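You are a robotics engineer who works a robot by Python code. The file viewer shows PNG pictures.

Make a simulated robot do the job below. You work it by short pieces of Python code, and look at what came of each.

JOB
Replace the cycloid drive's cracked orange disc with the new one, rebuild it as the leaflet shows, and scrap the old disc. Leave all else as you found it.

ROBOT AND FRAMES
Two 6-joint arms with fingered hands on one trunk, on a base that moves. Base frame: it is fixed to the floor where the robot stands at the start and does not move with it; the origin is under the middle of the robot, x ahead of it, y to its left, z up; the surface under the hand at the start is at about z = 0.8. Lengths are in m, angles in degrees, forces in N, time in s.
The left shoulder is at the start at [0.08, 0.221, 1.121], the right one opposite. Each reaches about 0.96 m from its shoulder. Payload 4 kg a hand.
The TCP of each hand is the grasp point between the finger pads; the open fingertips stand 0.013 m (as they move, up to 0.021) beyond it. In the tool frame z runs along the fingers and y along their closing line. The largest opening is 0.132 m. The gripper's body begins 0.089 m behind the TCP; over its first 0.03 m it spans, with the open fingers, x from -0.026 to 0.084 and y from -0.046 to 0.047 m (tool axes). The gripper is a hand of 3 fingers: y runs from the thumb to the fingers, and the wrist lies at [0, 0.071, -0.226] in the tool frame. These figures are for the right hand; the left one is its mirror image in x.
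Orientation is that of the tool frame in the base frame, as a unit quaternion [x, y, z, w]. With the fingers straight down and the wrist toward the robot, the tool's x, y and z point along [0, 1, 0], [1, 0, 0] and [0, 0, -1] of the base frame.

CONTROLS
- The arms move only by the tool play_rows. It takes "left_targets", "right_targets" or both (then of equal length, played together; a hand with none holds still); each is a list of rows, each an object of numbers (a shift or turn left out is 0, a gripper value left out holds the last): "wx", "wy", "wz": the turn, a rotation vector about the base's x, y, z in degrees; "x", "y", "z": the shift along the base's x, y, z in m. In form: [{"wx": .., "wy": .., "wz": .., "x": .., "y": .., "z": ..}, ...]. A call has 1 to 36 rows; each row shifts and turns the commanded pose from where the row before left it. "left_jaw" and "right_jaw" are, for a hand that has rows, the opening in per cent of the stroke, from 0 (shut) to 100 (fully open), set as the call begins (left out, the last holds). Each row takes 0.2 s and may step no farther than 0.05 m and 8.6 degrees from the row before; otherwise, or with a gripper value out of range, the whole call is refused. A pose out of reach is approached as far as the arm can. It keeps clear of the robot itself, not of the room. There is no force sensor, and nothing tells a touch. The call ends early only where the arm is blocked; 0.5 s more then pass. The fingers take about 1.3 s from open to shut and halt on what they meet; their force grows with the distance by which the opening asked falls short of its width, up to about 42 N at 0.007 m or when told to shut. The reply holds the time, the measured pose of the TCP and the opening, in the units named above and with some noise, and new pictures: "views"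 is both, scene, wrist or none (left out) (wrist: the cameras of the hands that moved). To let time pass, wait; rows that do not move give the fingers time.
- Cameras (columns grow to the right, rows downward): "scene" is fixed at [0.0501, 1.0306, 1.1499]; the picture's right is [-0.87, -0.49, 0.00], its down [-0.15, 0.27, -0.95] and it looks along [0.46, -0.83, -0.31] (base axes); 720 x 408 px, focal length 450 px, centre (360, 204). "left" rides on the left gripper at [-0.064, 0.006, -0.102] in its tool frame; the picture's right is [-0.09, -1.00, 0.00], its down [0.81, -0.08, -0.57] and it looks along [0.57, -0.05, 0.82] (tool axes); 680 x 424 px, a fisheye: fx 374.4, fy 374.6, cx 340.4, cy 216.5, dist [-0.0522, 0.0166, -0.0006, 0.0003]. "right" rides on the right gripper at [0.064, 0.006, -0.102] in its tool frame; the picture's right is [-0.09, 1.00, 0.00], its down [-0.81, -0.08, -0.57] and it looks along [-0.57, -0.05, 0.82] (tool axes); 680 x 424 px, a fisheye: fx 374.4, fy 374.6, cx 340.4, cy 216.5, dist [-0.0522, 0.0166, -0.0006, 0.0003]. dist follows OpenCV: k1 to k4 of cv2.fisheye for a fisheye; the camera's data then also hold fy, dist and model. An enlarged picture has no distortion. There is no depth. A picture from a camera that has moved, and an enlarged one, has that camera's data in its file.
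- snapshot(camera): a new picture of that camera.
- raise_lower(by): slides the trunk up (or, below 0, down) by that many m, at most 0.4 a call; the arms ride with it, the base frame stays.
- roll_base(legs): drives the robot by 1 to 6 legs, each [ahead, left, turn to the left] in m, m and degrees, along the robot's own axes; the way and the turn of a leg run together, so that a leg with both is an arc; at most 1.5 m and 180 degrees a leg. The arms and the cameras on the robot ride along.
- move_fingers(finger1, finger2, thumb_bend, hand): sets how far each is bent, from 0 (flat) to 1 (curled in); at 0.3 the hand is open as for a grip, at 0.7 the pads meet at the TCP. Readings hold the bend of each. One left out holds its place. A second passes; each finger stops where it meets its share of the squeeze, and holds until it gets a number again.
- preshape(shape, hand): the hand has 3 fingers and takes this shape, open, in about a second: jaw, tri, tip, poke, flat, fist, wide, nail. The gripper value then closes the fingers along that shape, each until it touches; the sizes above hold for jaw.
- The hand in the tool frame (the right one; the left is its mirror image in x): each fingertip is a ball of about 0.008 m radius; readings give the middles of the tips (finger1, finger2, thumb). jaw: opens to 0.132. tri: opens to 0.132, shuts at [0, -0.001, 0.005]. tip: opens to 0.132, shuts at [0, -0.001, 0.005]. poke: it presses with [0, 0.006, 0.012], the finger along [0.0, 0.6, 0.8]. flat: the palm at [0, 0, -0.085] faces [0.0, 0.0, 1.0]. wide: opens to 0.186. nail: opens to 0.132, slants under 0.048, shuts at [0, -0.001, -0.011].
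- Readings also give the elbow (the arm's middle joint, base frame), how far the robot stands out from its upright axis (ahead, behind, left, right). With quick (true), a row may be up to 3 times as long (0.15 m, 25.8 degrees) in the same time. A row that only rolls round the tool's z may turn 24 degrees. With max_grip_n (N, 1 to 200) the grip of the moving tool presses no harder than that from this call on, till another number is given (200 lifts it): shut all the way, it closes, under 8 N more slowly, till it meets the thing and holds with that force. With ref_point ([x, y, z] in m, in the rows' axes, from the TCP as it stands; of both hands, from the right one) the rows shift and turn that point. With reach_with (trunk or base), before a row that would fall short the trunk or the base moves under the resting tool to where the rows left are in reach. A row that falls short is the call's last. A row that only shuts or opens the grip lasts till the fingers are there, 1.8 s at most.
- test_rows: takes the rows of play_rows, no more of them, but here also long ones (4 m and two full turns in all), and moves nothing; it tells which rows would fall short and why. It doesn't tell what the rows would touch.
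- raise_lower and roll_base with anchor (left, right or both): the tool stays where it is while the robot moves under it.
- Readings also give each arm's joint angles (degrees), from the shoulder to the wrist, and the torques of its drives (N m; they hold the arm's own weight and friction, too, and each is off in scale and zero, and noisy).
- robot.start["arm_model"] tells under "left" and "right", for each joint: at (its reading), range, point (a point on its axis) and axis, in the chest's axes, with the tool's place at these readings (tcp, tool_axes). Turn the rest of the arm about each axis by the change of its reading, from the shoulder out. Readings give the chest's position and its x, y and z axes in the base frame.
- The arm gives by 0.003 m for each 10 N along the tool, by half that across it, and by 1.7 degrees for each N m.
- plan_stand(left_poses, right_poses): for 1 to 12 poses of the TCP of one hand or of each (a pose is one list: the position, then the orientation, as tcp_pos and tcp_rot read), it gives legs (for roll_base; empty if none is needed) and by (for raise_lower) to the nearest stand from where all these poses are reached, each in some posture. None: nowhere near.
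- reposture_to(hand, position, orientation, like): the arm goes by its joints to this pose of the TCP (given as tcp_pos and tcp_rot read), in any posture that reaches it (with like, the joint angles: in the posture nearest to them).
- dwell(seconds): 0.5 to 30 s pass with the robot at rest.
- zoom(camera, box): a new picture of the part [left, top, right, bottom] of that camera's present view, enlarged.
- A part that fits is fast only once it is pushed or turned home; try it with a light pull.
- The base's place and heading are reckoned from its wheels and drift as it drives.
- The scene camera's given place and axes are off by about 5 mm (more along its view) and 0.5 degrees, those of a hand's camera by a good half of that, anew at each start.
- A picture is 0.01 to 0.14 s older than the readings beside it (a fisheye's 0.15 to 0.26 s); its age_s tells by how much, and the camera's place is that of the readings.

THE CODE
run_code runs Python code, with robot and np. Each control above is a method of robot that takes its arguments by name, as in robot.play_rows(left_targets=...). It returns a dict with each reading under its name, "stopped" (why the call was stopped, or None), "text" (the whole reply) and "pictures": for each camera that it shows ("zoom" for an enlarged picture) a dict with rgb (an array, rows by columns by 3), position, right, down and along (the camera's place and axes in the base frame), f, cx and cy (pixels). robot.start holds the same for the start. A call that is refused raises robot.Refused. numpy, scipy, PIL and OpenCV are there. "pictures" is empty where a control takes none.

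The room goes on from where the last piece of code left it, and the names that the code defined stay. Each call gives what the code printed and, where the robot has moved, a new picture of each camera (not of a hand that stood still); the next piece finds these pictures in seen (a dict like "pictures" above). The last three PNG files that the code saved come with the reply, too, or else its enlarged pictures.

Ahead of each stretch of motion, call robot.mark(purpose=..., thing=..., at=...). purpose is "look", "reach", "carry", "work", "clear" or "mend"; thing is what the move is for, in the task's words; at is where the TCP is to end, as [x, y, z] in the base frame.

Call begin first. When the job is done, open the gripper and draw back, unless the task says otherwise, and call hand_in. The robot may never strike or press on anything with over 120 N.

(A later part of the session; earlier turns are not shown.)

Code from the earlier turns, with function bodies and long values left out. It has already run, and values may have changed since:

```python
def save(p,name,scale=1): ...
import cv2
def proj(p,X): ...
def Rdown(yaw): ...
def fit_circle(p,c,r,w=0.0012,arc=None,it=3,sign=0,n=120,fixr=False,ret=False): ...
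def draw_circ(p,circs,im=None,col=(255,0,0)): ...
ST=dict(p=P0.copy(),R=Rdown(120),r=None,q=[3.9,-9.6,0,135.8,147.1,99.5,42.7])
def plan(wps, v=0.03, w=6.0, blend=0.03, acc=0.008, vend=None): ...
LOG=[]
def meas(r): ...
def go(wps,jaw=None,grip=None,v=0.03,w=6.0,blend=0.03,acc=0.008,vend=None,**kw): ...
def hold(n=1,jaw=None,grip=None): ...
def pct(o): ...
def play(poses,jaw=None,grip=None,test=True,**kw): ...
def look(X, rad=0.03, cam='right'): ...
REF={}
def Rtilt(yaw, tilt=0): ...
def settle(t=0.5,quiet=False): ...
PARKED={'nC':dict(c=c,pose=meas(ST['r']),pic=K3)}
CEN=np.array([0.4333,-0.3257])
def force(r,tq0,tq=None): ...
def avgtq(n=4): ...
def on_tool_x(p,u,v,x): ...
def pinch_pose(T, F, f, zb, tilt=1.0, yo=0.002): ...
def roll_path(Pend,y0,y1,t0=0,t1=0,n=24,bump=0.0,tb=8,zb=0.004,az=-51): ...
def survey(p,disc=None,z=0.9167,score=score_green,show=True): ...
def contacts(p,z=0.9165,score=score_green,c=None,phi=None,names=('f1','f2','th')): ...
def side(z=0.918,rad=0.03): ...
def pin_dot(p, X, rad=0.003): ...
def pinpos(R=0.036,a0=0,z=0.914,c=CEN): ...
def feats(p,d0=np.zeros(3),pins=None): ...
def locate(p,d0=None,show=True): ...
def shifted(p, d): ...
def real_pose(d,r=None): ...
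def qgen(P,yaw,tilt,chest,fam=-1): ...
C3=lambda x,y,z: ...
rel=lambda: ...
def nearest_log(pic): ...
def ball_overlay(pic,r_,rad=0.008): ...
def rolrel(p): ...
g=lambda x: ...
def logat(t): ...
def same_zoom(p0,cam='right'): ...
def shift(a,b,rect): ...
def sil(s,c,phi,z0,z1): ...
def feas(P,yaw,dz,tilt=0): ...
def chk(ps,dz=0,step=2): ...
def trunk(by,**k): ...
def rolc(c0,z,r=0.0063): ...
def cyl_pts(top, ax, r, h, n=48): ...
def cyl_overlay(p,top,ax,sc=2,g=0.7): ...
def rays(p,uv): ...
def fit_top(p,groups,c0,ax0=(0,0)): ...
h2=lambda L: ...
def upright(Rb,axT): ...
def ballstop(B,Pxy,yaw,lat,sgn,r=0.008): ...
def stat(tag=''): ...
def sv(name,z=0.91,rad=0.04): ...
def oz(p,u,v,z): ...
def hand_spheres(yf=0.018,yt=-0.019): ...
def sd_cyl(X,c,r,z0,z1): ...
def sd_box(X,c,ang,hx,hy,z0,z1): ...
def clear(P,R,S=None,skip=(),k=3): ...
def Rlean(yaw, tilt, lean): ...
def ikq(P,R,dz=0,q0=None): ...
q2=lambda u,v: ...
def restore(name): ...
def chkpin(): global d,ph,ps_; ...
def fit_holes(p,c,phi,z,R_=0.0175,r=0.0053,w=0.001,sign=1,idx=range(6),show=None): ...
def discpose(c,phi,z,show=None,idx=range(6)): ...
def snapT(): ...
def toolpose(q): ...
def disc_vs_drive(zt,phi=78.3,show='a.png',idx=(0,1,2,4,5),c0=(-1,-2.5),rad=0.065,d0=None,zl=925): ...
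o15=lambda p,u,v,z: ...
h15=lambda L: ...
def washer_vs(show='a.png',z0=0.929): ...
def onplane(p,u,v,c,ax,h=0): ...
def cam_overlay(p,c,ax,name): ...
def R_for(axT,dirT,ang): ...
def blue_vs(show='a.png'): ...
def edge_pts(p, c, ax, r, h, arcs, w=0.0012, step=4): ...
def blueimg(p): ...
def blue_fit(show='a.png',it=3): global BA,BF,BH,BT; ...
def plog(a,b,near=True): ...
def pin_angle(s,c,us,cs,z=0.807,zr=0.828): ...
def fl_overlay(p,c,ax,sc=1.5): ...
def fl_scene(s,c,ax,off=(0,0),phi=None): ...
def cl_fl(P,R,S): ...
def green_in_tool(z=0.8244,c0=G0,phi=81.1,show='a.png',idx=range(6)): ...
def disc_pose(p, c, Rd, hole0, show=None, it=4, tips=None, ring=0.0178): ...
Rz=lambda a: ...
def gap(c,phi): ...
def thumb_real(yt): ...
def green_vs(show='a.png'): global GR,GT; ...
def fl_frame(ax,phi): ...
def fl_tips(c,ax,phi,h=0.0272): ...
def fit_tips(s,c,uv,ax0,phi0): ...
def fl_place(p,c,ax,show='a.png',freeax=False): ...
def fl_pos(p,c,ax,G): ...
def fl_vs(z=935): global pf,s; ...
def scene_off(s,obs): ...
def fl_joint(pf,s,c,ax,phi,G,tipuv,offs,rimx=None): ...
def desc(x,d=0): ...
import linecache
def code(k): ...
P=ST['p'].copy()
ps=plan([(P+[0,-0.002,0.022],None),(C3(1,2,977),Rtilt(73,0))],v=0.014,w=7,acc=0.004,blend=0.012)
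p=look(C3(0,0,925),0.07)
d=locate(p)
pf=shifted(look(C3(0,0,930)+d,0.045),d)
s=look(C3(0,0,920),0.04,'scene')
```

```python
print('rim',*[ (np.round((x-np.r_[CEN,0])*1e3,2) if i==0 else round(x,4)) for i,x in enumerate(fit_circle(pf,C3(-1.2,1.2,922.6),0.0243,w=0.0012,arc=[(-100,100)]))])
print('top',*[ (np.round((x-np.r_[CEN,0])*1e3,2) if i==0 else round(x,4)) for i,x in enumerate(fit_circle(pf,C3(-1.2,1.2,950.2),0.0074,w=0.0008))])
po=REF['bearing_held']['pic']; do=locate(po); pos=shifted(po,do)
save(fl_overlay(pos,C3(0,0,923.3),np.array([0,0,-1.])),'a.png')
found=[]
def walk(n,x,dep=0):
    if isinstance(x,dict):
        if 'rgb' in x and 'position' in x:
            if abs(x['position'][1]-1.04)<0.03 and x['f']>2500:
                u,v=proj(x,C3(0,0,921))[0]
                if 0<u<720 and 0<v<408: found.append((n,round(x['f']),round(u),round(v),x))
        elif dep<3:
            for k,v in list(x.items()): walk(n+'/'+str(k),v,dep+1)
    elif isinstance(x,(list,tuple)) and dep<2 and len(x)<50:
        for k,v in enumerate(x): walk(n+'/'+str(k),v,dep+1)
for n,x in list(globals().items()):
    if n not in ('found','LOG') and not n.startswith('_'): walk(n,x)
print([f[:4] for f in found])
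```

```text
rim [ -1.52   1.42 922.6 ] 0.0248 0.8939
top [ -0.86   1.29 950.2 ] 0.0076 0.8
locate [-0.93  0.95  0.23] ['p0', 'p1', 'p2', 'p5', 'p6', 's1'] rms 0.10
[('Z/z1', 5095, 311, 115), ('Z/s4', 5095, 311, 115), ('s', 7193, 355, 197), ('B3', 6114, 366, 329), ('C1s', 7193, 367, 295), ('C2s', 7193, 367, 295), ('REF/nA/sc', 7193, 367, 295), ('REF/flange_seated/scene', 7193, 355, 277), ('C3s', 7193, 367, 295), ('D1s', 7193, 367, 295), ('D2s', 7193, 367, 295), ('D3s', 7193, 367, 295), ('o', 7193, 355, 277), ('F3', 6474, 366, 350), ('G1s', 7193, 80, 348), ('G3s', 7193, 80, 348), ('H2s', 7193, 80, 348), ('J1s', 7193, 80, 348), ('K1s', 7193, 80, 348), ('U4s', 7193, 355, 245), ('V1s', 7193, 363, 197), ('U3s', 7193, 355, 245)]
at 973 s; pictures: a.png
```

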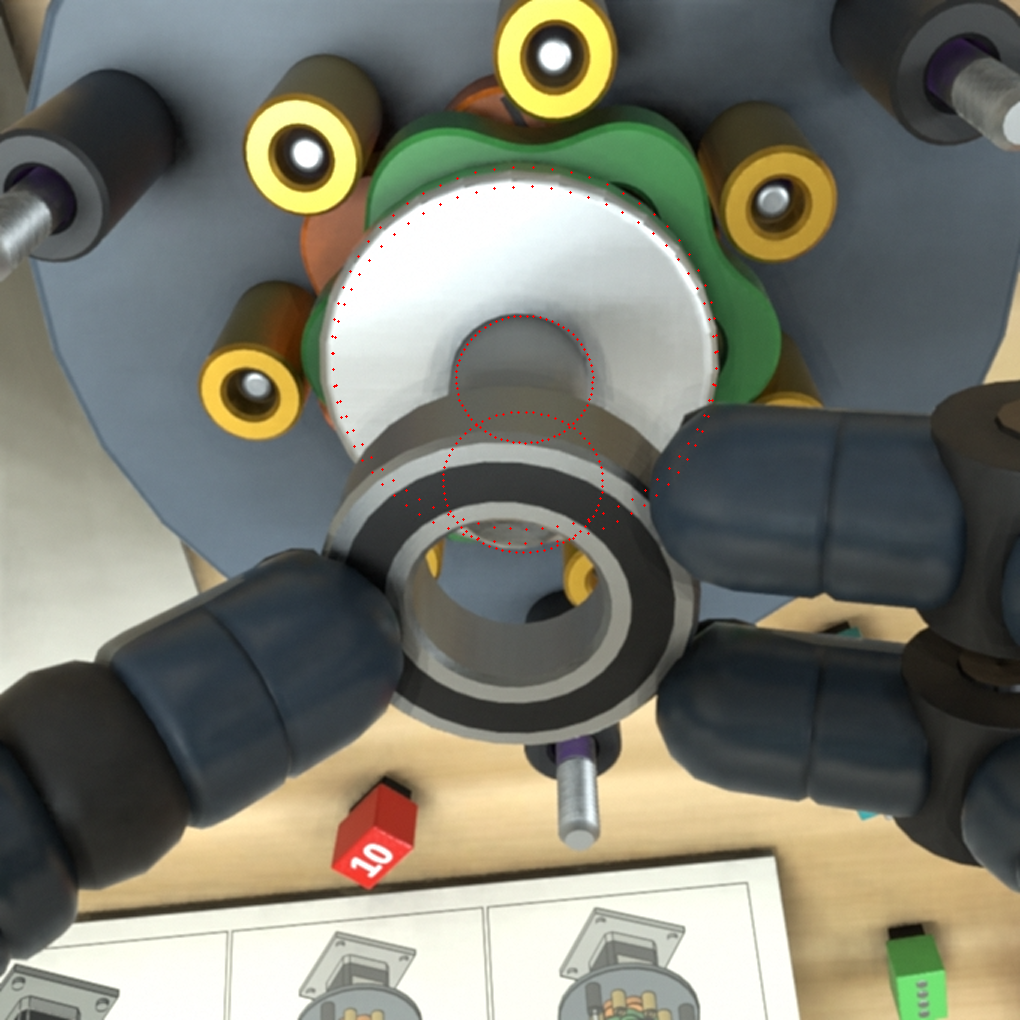

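```python
F={f[0]:f[4] for f in found}
def crop(x):
    im=fl_scene(x,np.r_[CEN,0.9233],np.array([0,0,-1.])); u,v=(proj(x,C3(0,0,921))[0]*2).astype(int)
    im=np.pad(im,((400,400),(400,400),(0,0))); return im[v+400-330:v+400+130,u+400-380:u+400+380]
save(np.vstack([np.hstack([crop(F['C1s']),crop(F['V1s'])]),np.hstack([crop(F['U3s']),crop(s)])]),'a.png')
```

```text
at 973 s; pictures: a.png
```

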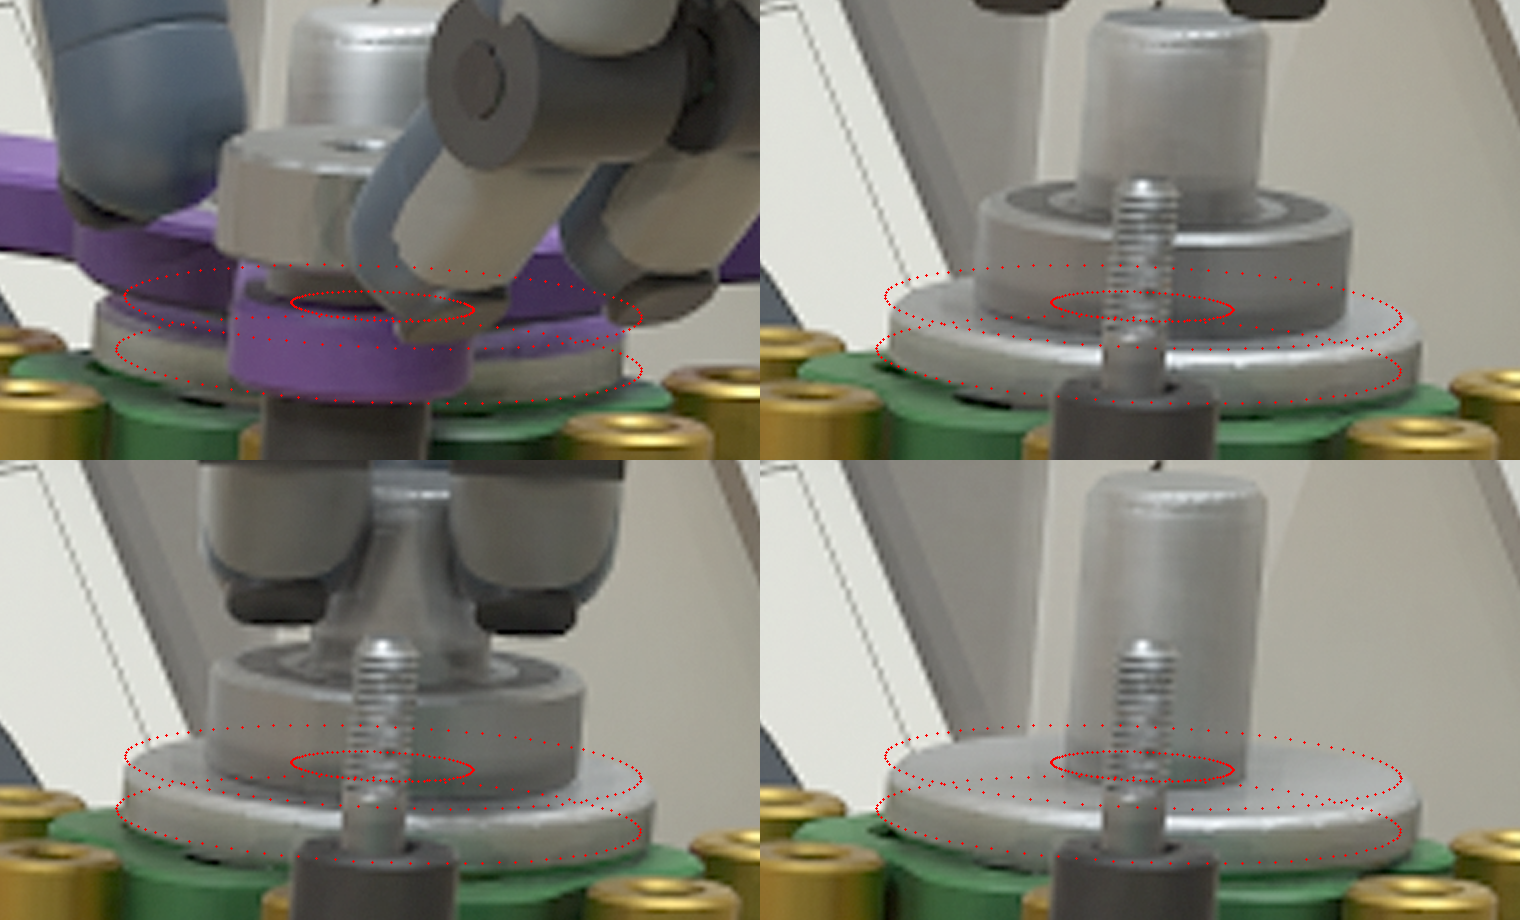

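```python
BR=np.array([0.3939,0.0105])
robot.mark(purpose='reach',thing='bearing',at=[0.3953,0.0106,0.8025])
ps=plan([((0.425,-0.25,0.985),None),((0.408,-0.12,0.955),None),((0.3965,0.012,0.875),None),((0.3965,0.0125,0.822),None)],v=0.035,acc=0.008,vend=0.005,blend=0.04)
print(len(ps),chk(ps)); print(min(clear(P_,R_,hand_spheres(0.03,-0.031),skip=('bench',))[0] for P_,R_ in ps))
play(ps); settle()
q=look(np.r_[BR,0.812],0.045)
c,rr,inl=fit_circle(q,np.r_[BR,0.8118],0.0143,w=0.003); c,rr,inl=fit_circle(q,c,0.0143,w=0.001); print(c,rr,inl)
P,R=toolpose(q); print('in tool',(R.T@(c-P)*1e3).round(2))
qo=PARKED['bearing']['pic']; Po,Ro=toolpose(qo); print('old in tool',(Ro.T@(PARKED['bearing']['c']-Po)*1e3).round(2))
save(draw_circ(q,[(c,rr)]),'a.png',1.5)
```

```text
18 [(81, -85, 0.0), (88, -88, 0.0), (97, -93, 0.0), (103, -96, 0.0), (107, -99, 0.0), (106, -100, 0.0), (103, -101, 0.0), (98, -98, 0.0), (94, -95, 0.0), (93, -94, 0.0)]
(36.3, 'studA')
t 977.6 stop None pos [0.3949 0.0116 0.8217] err mm [-1.6 -0.9 -0.3] rot err [-0.24 -0.08 -0.14] open 0.0432 bend [0.6, 0.6, 0.48] 
   q [6.2, -6.3, 0.0, 93.8, -39.5, -94.7, -80.1] tq [0.33, 5.29, 1.41, 7.37, -0.51, 0.22, 0.02] chz 1.4768 
   tips [[0.012, 0.0297, -0.0102], [-0.0125, 0.0296, -0.011], [0.0006, -0.0309, -0.0111]]
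t 978.1 stop None pos [0.3955 0.0101 0.8215] err mm [-1.  -2.4 -0.5] rot err [-0.24 -0.08 -0.14] open 0.0432 bend [0.6, 0.6, 0.48] 
   q [6.2, -6.3, 0.0, 93.7, -39.6, -94.6, -80.1] tq [-0.02, 4.61, 1.74, 7.24, -0.48, 0.09, 0.08] chz 1.4768 
   tips [[0.012, 0.0297, -0.0102], [-0.0119, 0.0308, -0.0096], [0.0006, -0.0309, -0.0111]]
[0.3945 0.0111 0.8118] 0.014826522299382262 1.0
in tool [ 2.   -0.52  8.39]
old in tool [ 1.25 -1.57 -8.52]
at 978 s; pictures: scene, right, a.png
```

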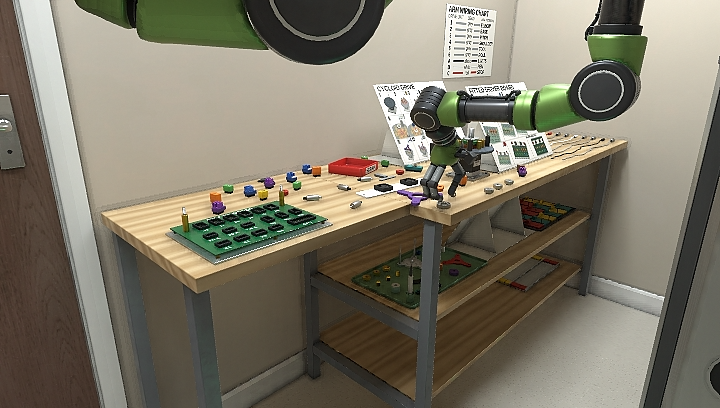

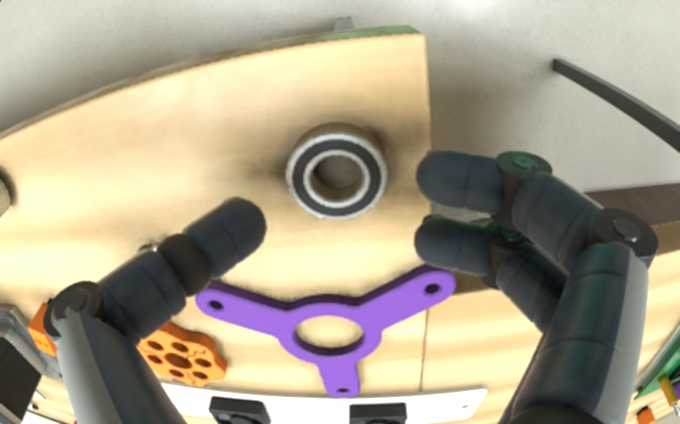

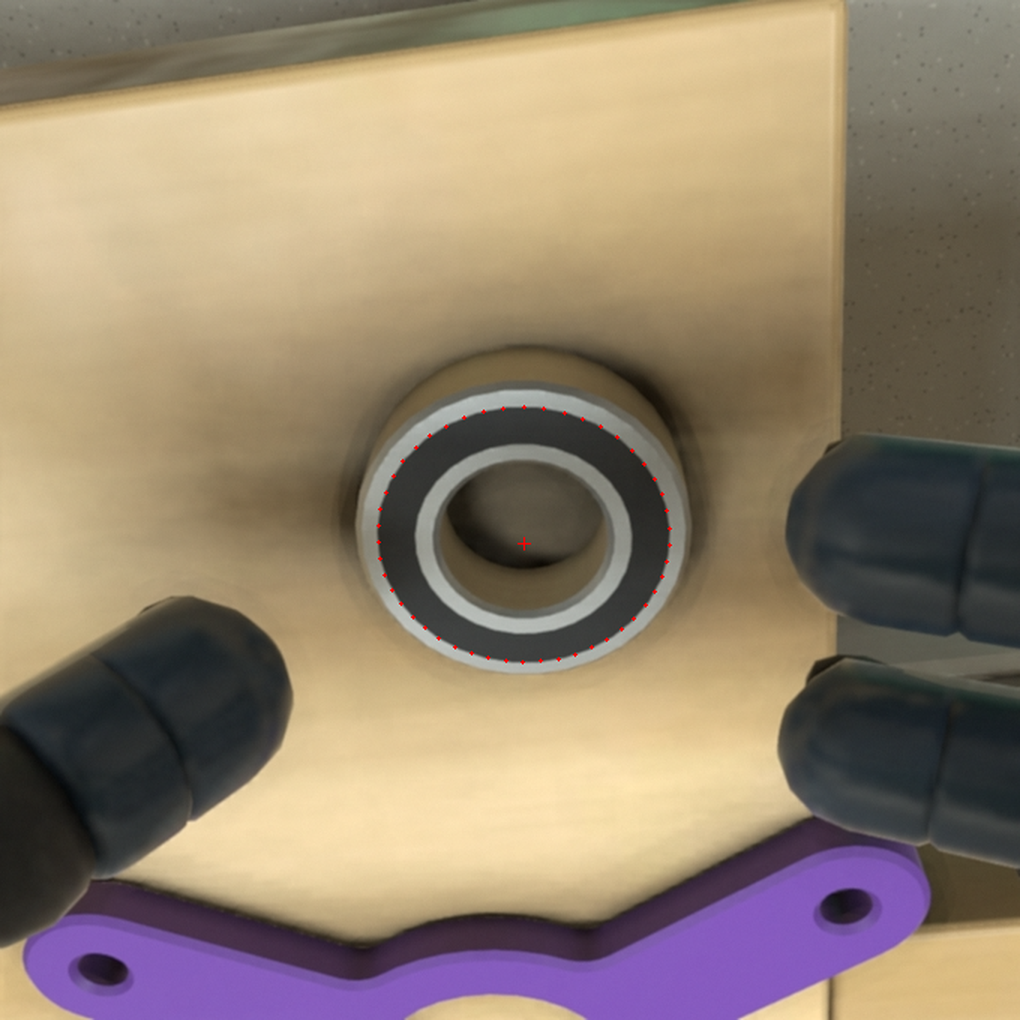

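```python
freeB=avgtq(2)
trunk(-0.0192); print(force(ST['r'],freeB))
hold(1,jaw=pct(0.012),grip=5); settle(); print(force(ST['r'],freeB))
q=look(np.r_[BR,0.812],0.04)
c,rr,inl=fit_circle(q,np.r_[BR,0.8118],0.0148,w=0.002); print(c,rr,inl)
P,R=toolpose(q); print('in tool',(R.T@(c-P)*1e3).round(2))
save(draw_circ(q,[(c,rr)]),'a.png',1.5)
s=look(np.r_[BR,0.815],0.03,'scene'); save(s,'b.png',1.5)
```

```text
t 980.1 stop None pos [0.3945 0.0113 0.8029] err mm [-2.  -1.2  0.1] rot err [-0.24 -0.08 -0.14] open 0.0432 bend [0.6, 0.6, 0.48] 
   q [6.1, -6.3, 0.0, 93.8, -39.5, -94.6, -80.0] tq [-0.02, 4.61, 1.76, 7.22, -0.42, 0.19, 0.12] chz 1.4583 
   tips [[0.012, 0.0297, -0.0102], [-0.0119, 0.0308, -0.0096], [0.0006, -0.0309, -0.0111]]
(array([-0.4,  0.1,  1.3]), array([ 0.05,  0.1 , -0.02,  0.01, -0.01,  0.  ]))
t 981.4 stop None pos [0.3961 0.0106 0.8047] err mm [-0.4 -1.9  1.9] rot err [-0.36 -0.06 -0.14] open 0.0237 bend [0.68, 0.68, 0.48] 
   q [6.1, -6.2, 0.0, 93.9, -39.6, -94.8, -80.2] tq [0.25, 3.61, 1.39, 5.48, -0.33, 0.14, 0.11] chz 1.4577 
   tips [[0.012, 0.0211, -0.0111], [-0.0118, 0.0207, -0.0107], [-0.0001, -0.0193, -0.0131]]
t 981.9 stop None pos [0.3962 0.0104 0.8048] err mm [-0.3 -2.1  2. ] rot err [-0.5  -0.27 -0.02] open 0.0236 bend [0.68, 0.68, 0.48] 
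   q [6.1, -6.2, 0.0, 93.9, -39.7, -94.9, -80.2] tq [0.29, 3.4, 1.23, 5.92, -0.19, 0.19, 0.13] chz 1.4576 
   tips [[0.012, 0.0211, -0.0111], [-0.0109, 0.0206, -0.0114], [-0.0001, -0.0193, -0.0131]]
(array([-0.3,  0.4,  5.2]), array([ 0.25,  0.22, -0.02,  0.03, -0.03,  0.02]))
[0.394  0.0106 0.8118] 0.014561623895202486 0.6666666666666666
in tool [ 2.24 -2.39 -7.84]
at 982 s; pictures: scene, right, left, a.png, b.png
```

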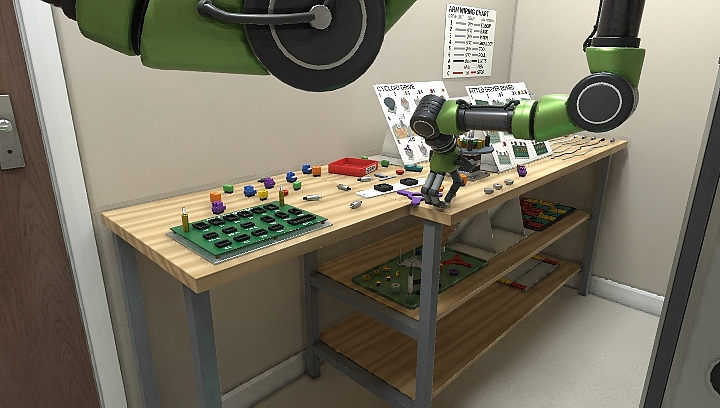

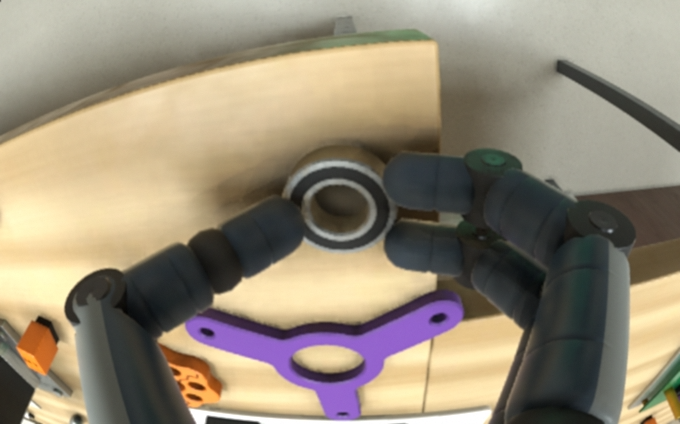

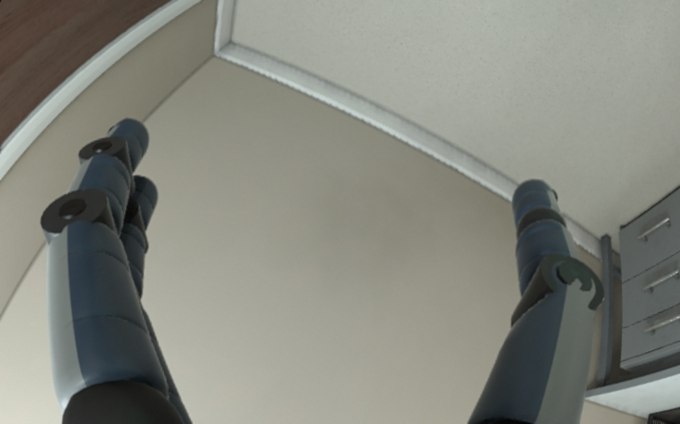

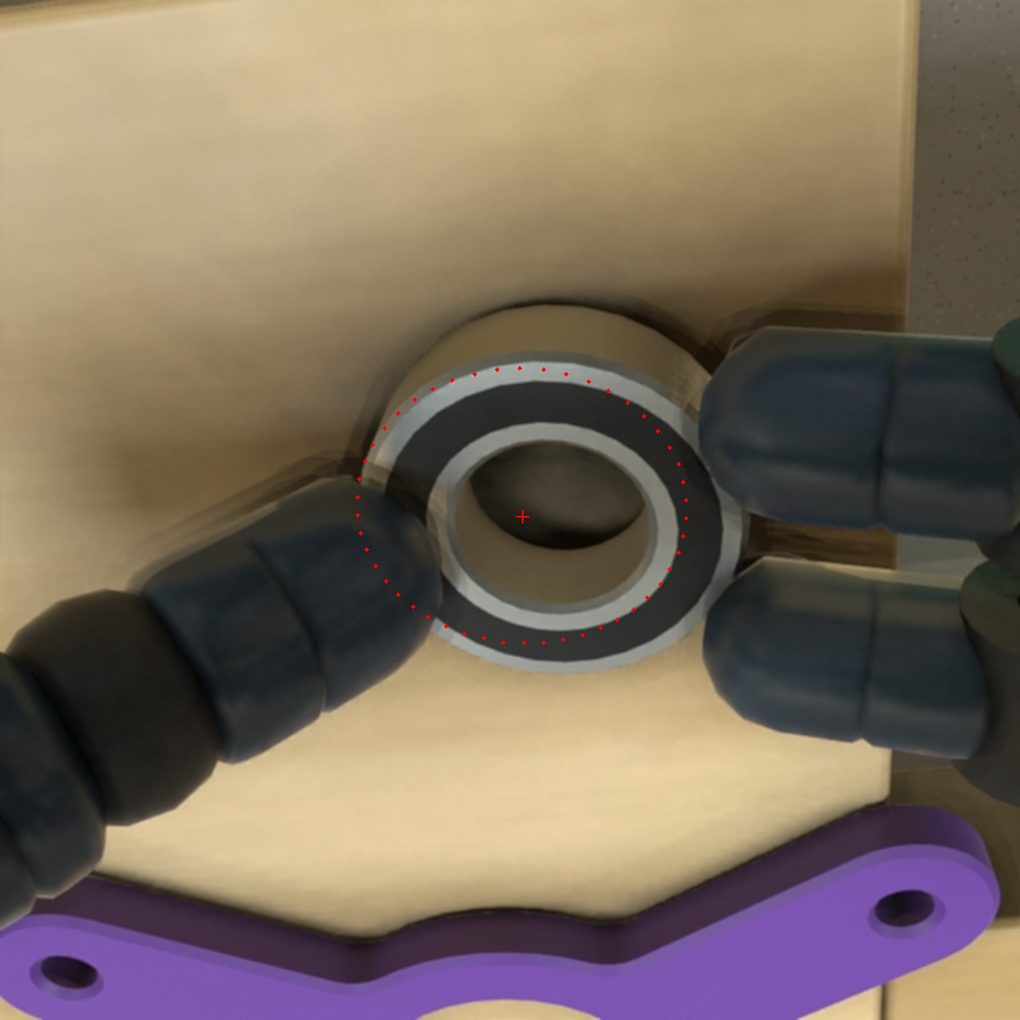

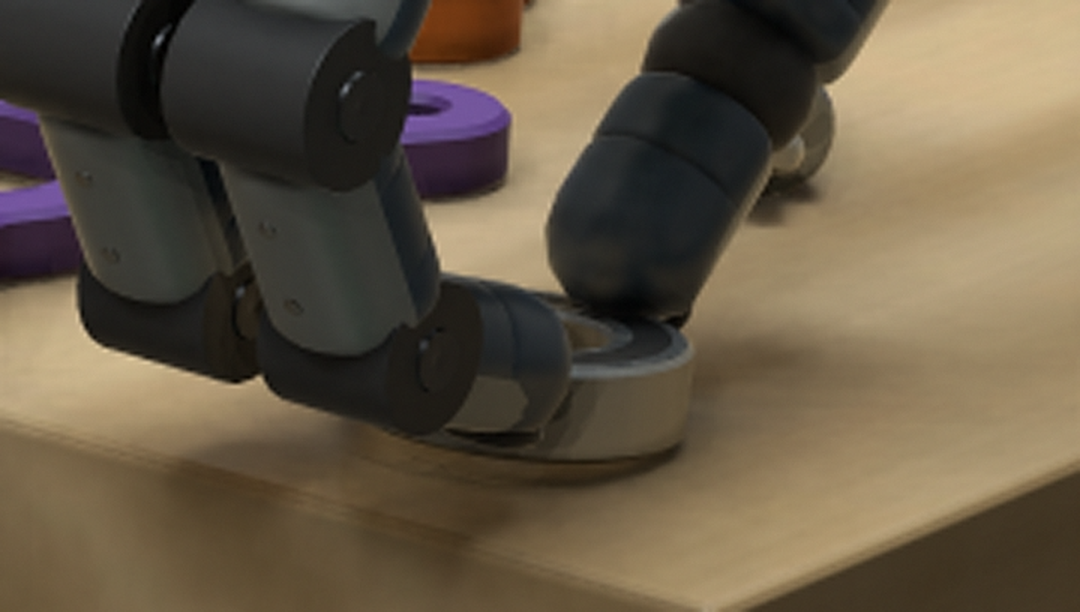

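```python
robot.mark(purpose='carry',thing='bearing',at=[CEN[0],CEN[1],0.924])
P=ST['p'].copy()
go([(P+[0,0,0.03],None)],v=0.008,acc=0.003); settle()
def brg_pose(q,c0,ax0,show=None):
    c=np.array(c0,float); ax=np.array(ax0,float)
    for it,w in enumerate((0.0022,0.001,0.0006,0.0006)):
        g=[(0.0148,0,edge_pts(q,c,ax,0.0148,0,[(-45,35),(150,215)],w=min(w,0.0014))),(0.0106,0,edge_pts(q,c,ax,0.0106,0,[(-60,50),(120,300)],w=min(w,0.0009)))]
        c,ax,f=fit_top(q,g,c,ax[:2]/-ax[2])
    return c,ax,f
q=look(meas(ST['r'])[0]+[0,0,0.008],0.032); save(q,'a.png',1.5)
s=look(meas(ST['r'])[0]+[0,0,0.008],0.03,'scene'); save(s,'b.png',1.5)
qb=PARKED['bearing']['pic']
for r0 in (0.0148,0.0106,0.0089,0.0168): print(fit_circle(qb,PARKED['bearing']['c'],r0,w=0.0007))
```

```text
t 983.5 stop None pos [0.3962 0.0113 0.8324] err mm [-0.3 -1.2 -0.4] rot err [-0.13 -0.1  -0.14] open 0.0236 bend [0.68, 0.68, 0.48] 
   q [6.1, -6.7, 0.0, 99.2, -39.9, -98.6, -83.2] tq [-0.62, 4.34, 1.67, 7.75, -0.53, 0.04, 0.14] chz 1.4576 
   tips [[0.012, 0.0196, -0.011], [-0.0109, 0.0206, -0.0114], [-0.0001, -0.0193, -0.0131]]
t 984.0 stop None pos [0.3961 0.0114 0.8323] err mm [-0.4 -1.1 -0.5] rot err [-0.13 -0.1  -0.14] open 0.0236 bend [0.68, 0.68, 0.48] 
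   q [6.0, -6.7, 0.0, 99.2, -39.9, -98.6, -83.2] tq [-0.29, 4.72, 1.3, 7.9, -0.49, 0.14, 0.15] chz 1.4576 
   tips [[0.012, 0.0196, -0.011], [-0.0109, 0.0206, -0.0114], [-0.0001, -0.0193, -0.0131]]
(array([0.3939, 0.0105, 0.8118]), 0.014995843418960922, 1.0)
(array([0.394 , 0.0105, 0.8118]), 0.011148294435889867, 1.0)
(array([0.3938, 0.0105, 0.8118]), 0.00935621992899496, 1.0)
(array([0.3938, 0.0105, 0.8118]), 0.016625644536179842, 0.8916666666666667)
at 984 s; pictures: scene, right, a.png, b.png
```

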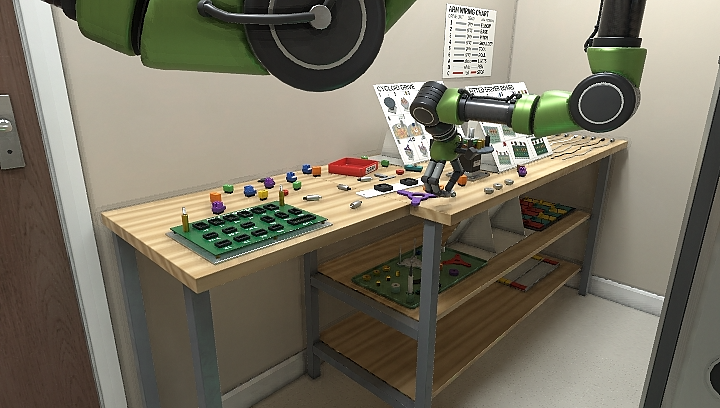

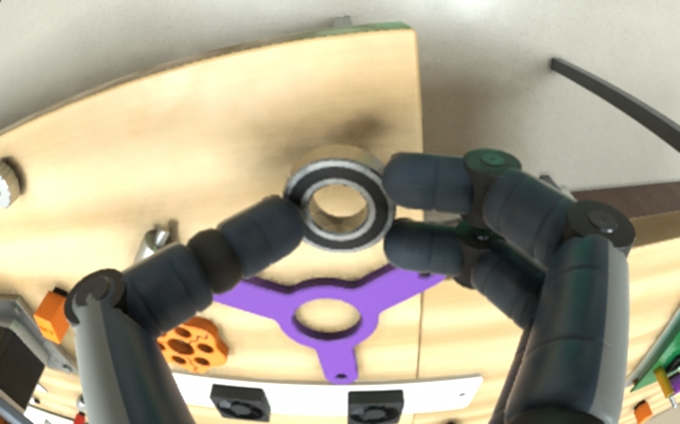

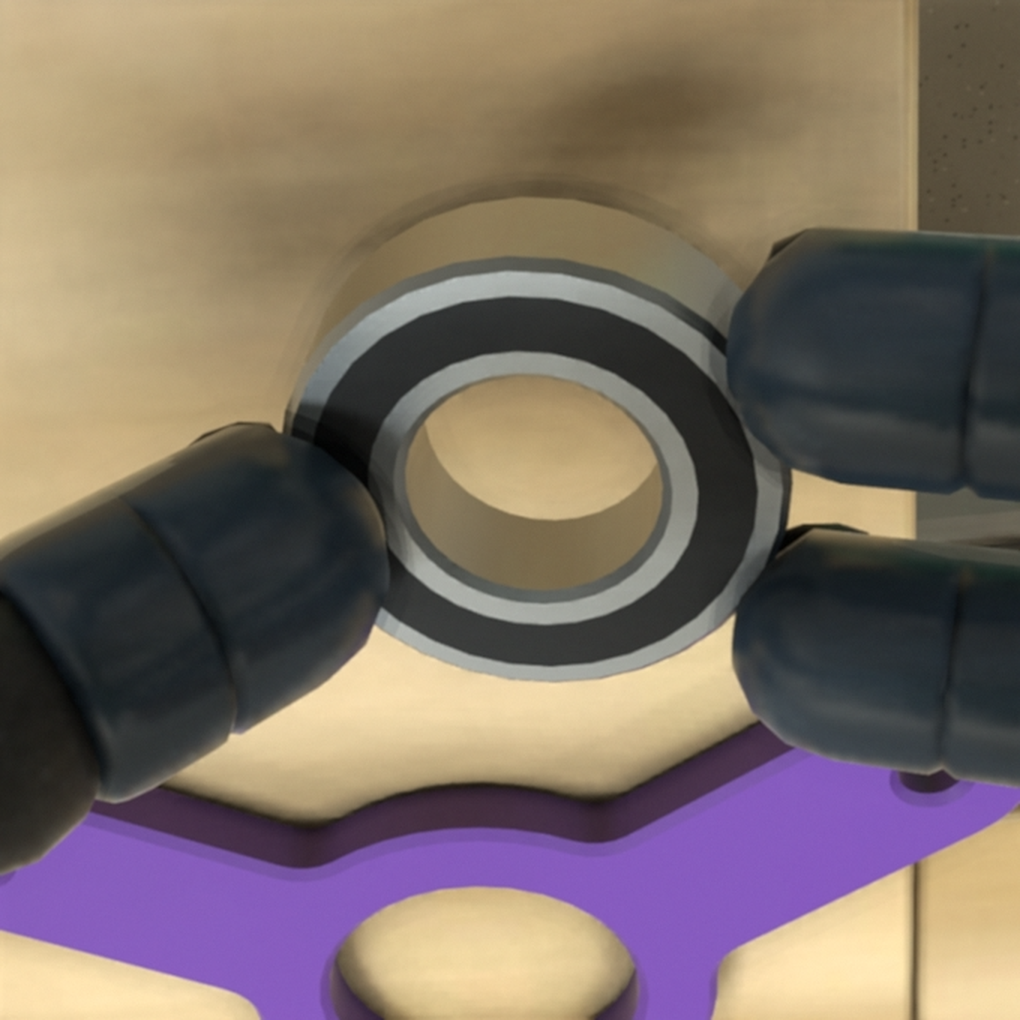

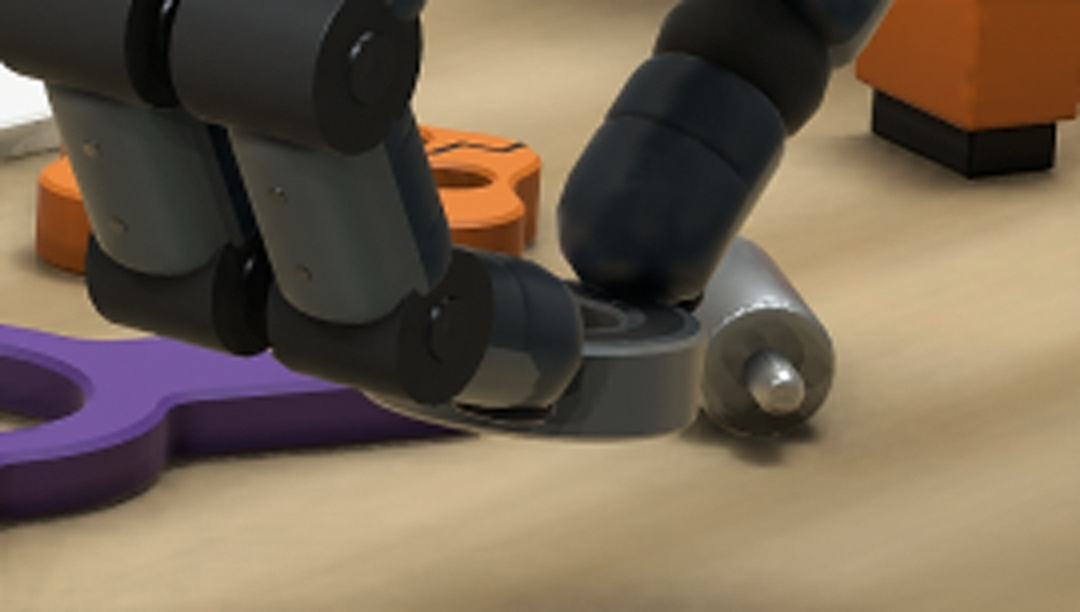

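```python
def brg_pose(q,c0,ax0,full=False):
    c=np.array(c0,float); ax=np.array(ax0,float)
    for it,w in enumerate((0.0012,0.0009,0.0005,0.0005)):
        g=[(0.0150,0,edge_pts(q,c,ax,0.0150,0,[(-180,180)] if full else AR1,w=w)),(0.01115,0,edge_pts(q,c,ax,0.01115,0,[(-180,180)] if full else AR2,w=min(w,0.0009)))]
        c,ax,f=fit_top(q,g,c,ax[:2]/-ax[2])
    return c,ax,f,g
def show_edges(q,g,c=None,ax=None,rings=(),sc=1.5):
    im=np.ascontiguousarray(cv2.resize(q['rgb'],None,fx=sc,fy=sc,interpolation=cv2.INTER_CUBIC))
    for _,_,uv_ in g:
        for u,v in uv_: cv2.circle(im,(int(u*sc+sc/2),int(v*sc+sc/2)),1,(0,255,0),-1)
    if c is not None:
        t=np.linspace(0,2*np.pi,70); e1=np.cross(ax,[1,0,0]); e1/=np.linalg.norm(e1); e2=np.cross(ax,e1)
        for r_,h in rings:
            for u,v in proj(q,c+ax*h+r_*(np.outer(np.cos(t),e1)+np.outer(np.sin(t),e2))): cv2.circle(im,(int(u*sc+sc/2),int(v*sc+sc/2)),1,(255,0,0),-1)
    return im
uvo=np.array([(535,297),(640,318),(400,335),(335,400),(757,500),(730,585),(650,648),(550,666),(450,645)])/1.5
uvi=np.array([(530,352),(640,388),(697,490),(650,590),(545,625),(440,590),(372,480),(420,385)])/1.5
P,R=toolpose(q)
c,ax,f=fit_top(q,[(0.015,0,uvo),(0.01115,0,uvi)],P+[0,0,0.008]); print(c,ax,np.abs(f).max())
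AR1=[(-50,50),(125,215)]; AR2=[(-180,180)]
c,ax,f,g=brg_pose(q,c,ax); print((R.T@(c-P)*1e3).round(2),(R.T@ax).round(3),np.sqrt(np.median(f**2)))
save(show_edges(q,g,c,ax,[(0.0088,0.0094),(0.0175,0.0091),(0.0175,0.0009),(0.0088,0.0006)]),'a.png')
cb,axb,fb,gb=brg_pose(qb,PARKED['bearing']['c'],np.array([0,0,-1.]),True); print(cb,axb,np.sqrt(np.median(fb**2)))
save(show_edges(qb,gb,cb,axb,[(0.0088,0.0094),(0.0175,0.0091),(0.0175,0.0009),(0.0088,0.0006)]),'b.png')
```

```text
[0.3967 0.0128 0.8386] [ 0.0548  0.0881 -0.9946] 0.41224847114965796
[ 0.74 -0.2  -8.34] [-0.002  0.097  0.995] 0.018535155685957077
[0.394  0.0105 0.8118] [-0.0008 -0.0001 -1.    ] 0.018068369021365705
at 984 s; pictures: a.png, b.png
```

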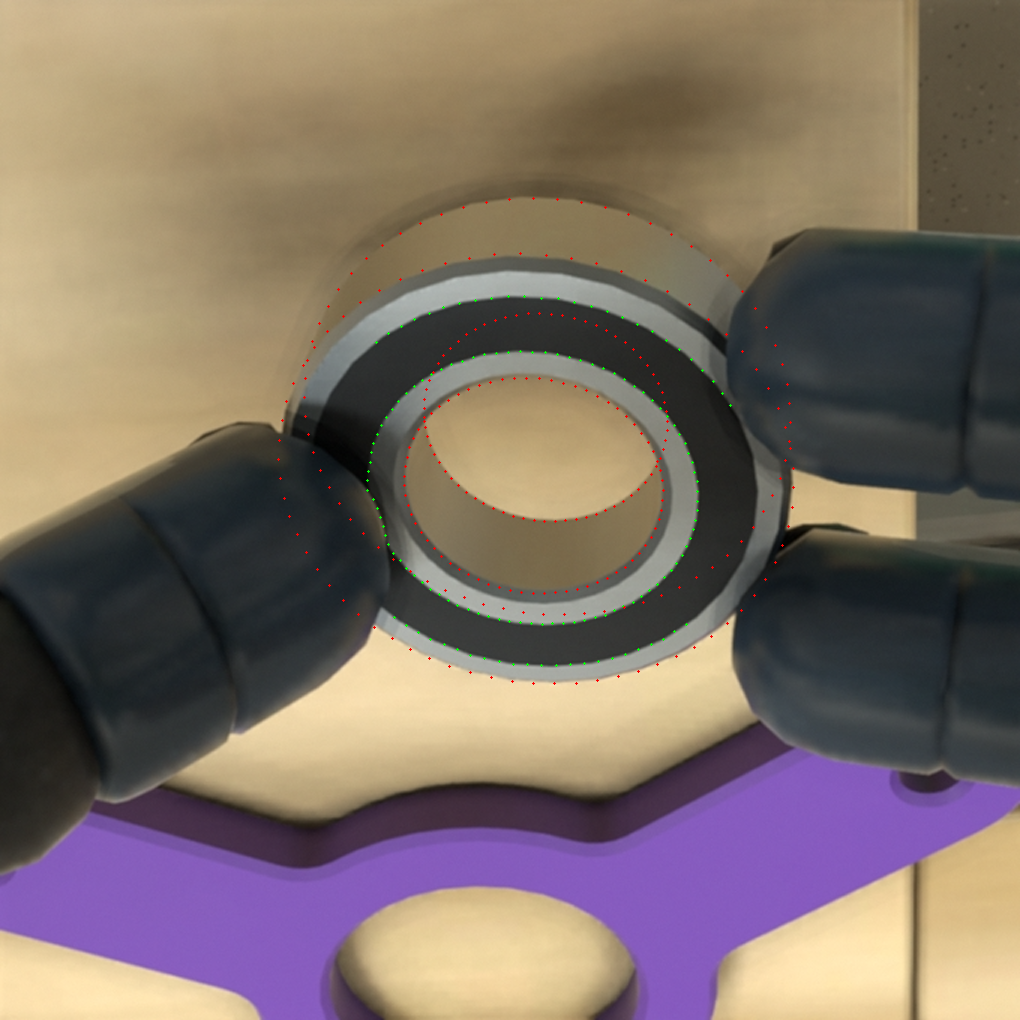

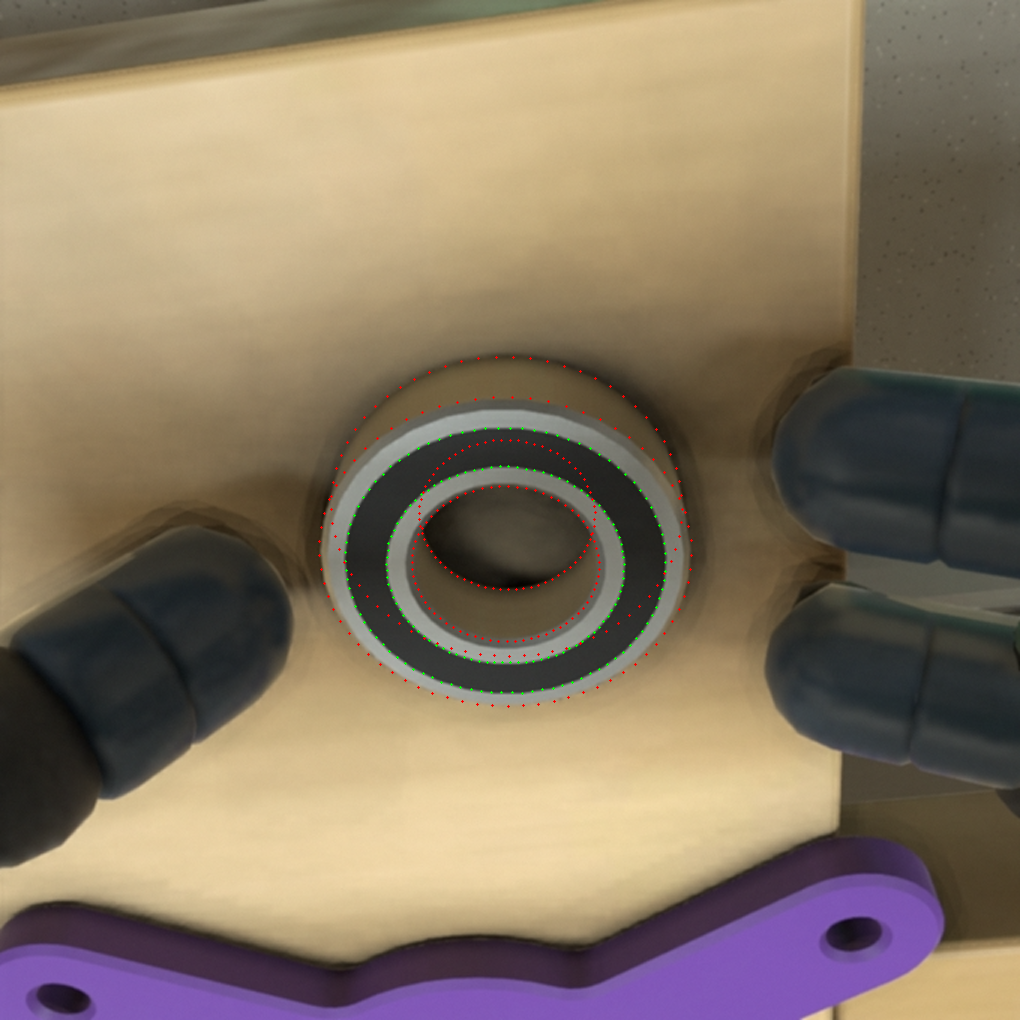

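```python
BT=R.T@(c-P); BA=R.T@ax
Rb=upright(Rdown(73),BA); print(Rb@BA)
SH=C3(-1.2,1.3,950.2)
tg=SH+[0,0,0.016]-Rb@BT+[0.0008,0.0018,0]
for dz in (0,-0.016,-0.033): print(clear(tg+[0,0,dz],Rb,hand_spheres(0.02,-0.0193)))
ps=plan([((0.400,-0.02,0.90),None),((0.415,-0.17,0.985),Rb),(np.r_[tg[:2],0.985],Rb),(tg,Rb)],v=0.03,acc=0.006,vend=0.004,blend=0.03)
print(len(ps),chk(ps)); print(min(clear(P_,R_,hand_spheres(0.02,-0.0193),skip=('bench',))[0] for P_,R_ in ps))
play(ps); settle()
def brg_vs():
    global BT,BA
    P0,R0=meas(ST['r'])
    q=look(P0+R0@BT,0.032); P,R=toolpose(q); c,ax,f,g=brg_pose(q,P+R@BT,R@BA); BT=R.T@(c-P); BA=R.T@ax; print('in tool',(BT*1e3).round(2),BA.round(3),np.sqrt(np.median(f**2)))
    p=look(C3(0,0,930),0.07); d=locate(p); P,R=toolpose(p); c=P+R@BT-d; ax=R@BA
    print('bearing top rel',((c-np.r_[CEN,0])*1e3).round(2),'bottom',((c+ax*0.01-np.r_[CEN,0])*1e3).round(2),'axis',ax.round(3))
    pf=shifted(look(C3(0,0,940)+d,0.04),d); P,R=toolpose(pf)
    return pf,P+R@BT-d,R@BA
pf,c,ax=brg_vs()
fr=fit_circle(pf,C3(-1.5,1.4,922.6),0.0248,w=0.0012,arc=[(110,215)],fixr=True); print('flange',((fr[0]-np.r_[CEN,0])*1e3).round(2),fr[2])
save(show_edges(pf,[],SH,np.array([0,0,-1.]),[(0.0076,0),(0.0085,0.001),(0.0085,0.0276)]),'a.png')
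s=look(C3(0,0,950),0.03,'scene'); save(s,'b.png',2)
```

```text
[ 0.      0.0001 -1.    ]
[(25.5, 'studA'), (40.0, 'rol2'), (40.0, 'rol3')]
[(12.4, 'studA'), (24.1, 'rol2'), (24.2, 'rol3')]
[(5.7, 'studA'), (7.5, 'rol2'), (7.7, 'rol3')]
21 [(99, -98, 0.0), (102, -100, 0.0), (108, -103, 0.0), (109, -102, 0.0), (108, -101, 0.0), (106, -99, 0.0), (100, -94, 0.0), (93, -90, 0.0), (86, -86, 0.0), (83, -83, 0.0), (81, -82, 0.0), (81, -82, 0.0)]
(25.5, 'studA')
t 989.0 stop None pos [ 0.4323 -0.3258  0.9561] err mm [-1.1 -2.4 -1.8] rot err [-0.09 -0.33  0.09] open 0.023 bend [0.67, 0.67, 0.48] 
   q [42.9, 22.2, 0.0, 82.6, -40.0, -82.6, -118.8] tq [-0.12, 13.68, 1.56, 8.38, -0.49, 0.41, 0.05] chz 1.457 
   tips [[0.0126, 0.0212, -0.0098], [-0.0123, 0.0207, -0.0091], [0.0005, -0.0184, -0.0135]]
t 989.5 stop None pos [ 0.432  -0.3255  0.9563] err mm [-1.4 -2.1 -1.6] rot err [-0.09 -0.33  0.09] open 0.023 bend [0.67, 0.67, 0.48] 
   q [42.9, 22.1, 0.0, 82.8, -40.0, -82.6, -118.9] tq [0.27, 14.12, 1.24, 8.07, -0.53, 0.57, 0.07] chz 1.457 
   tips [[0.0126, 0.0212, -0.0098], [-0.0123, 0.0207, -0.0091], [0.0005, -0.0184, -0.0135]]
in tool [ 0.73  0.92 -8.06] [0.001 0.048 0.999] 0.01803597512037154
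locate [-1.28  0.33 -0.13] ['p0', 'p1', 'p2', 'p4', 'p5', 'p6', 's0', 's1', 's2'] rms 0.06
bearing top rel [ -0.68   2.83 964.41] bottom [ -0.77   2.34 954.42] axis [-0.009 -0.049 -0.999]
flange [ -0.45   1.19 922.6 ] 0.9142857142857143
at 990 s; pictures: scene, right, a.png, b.png
```

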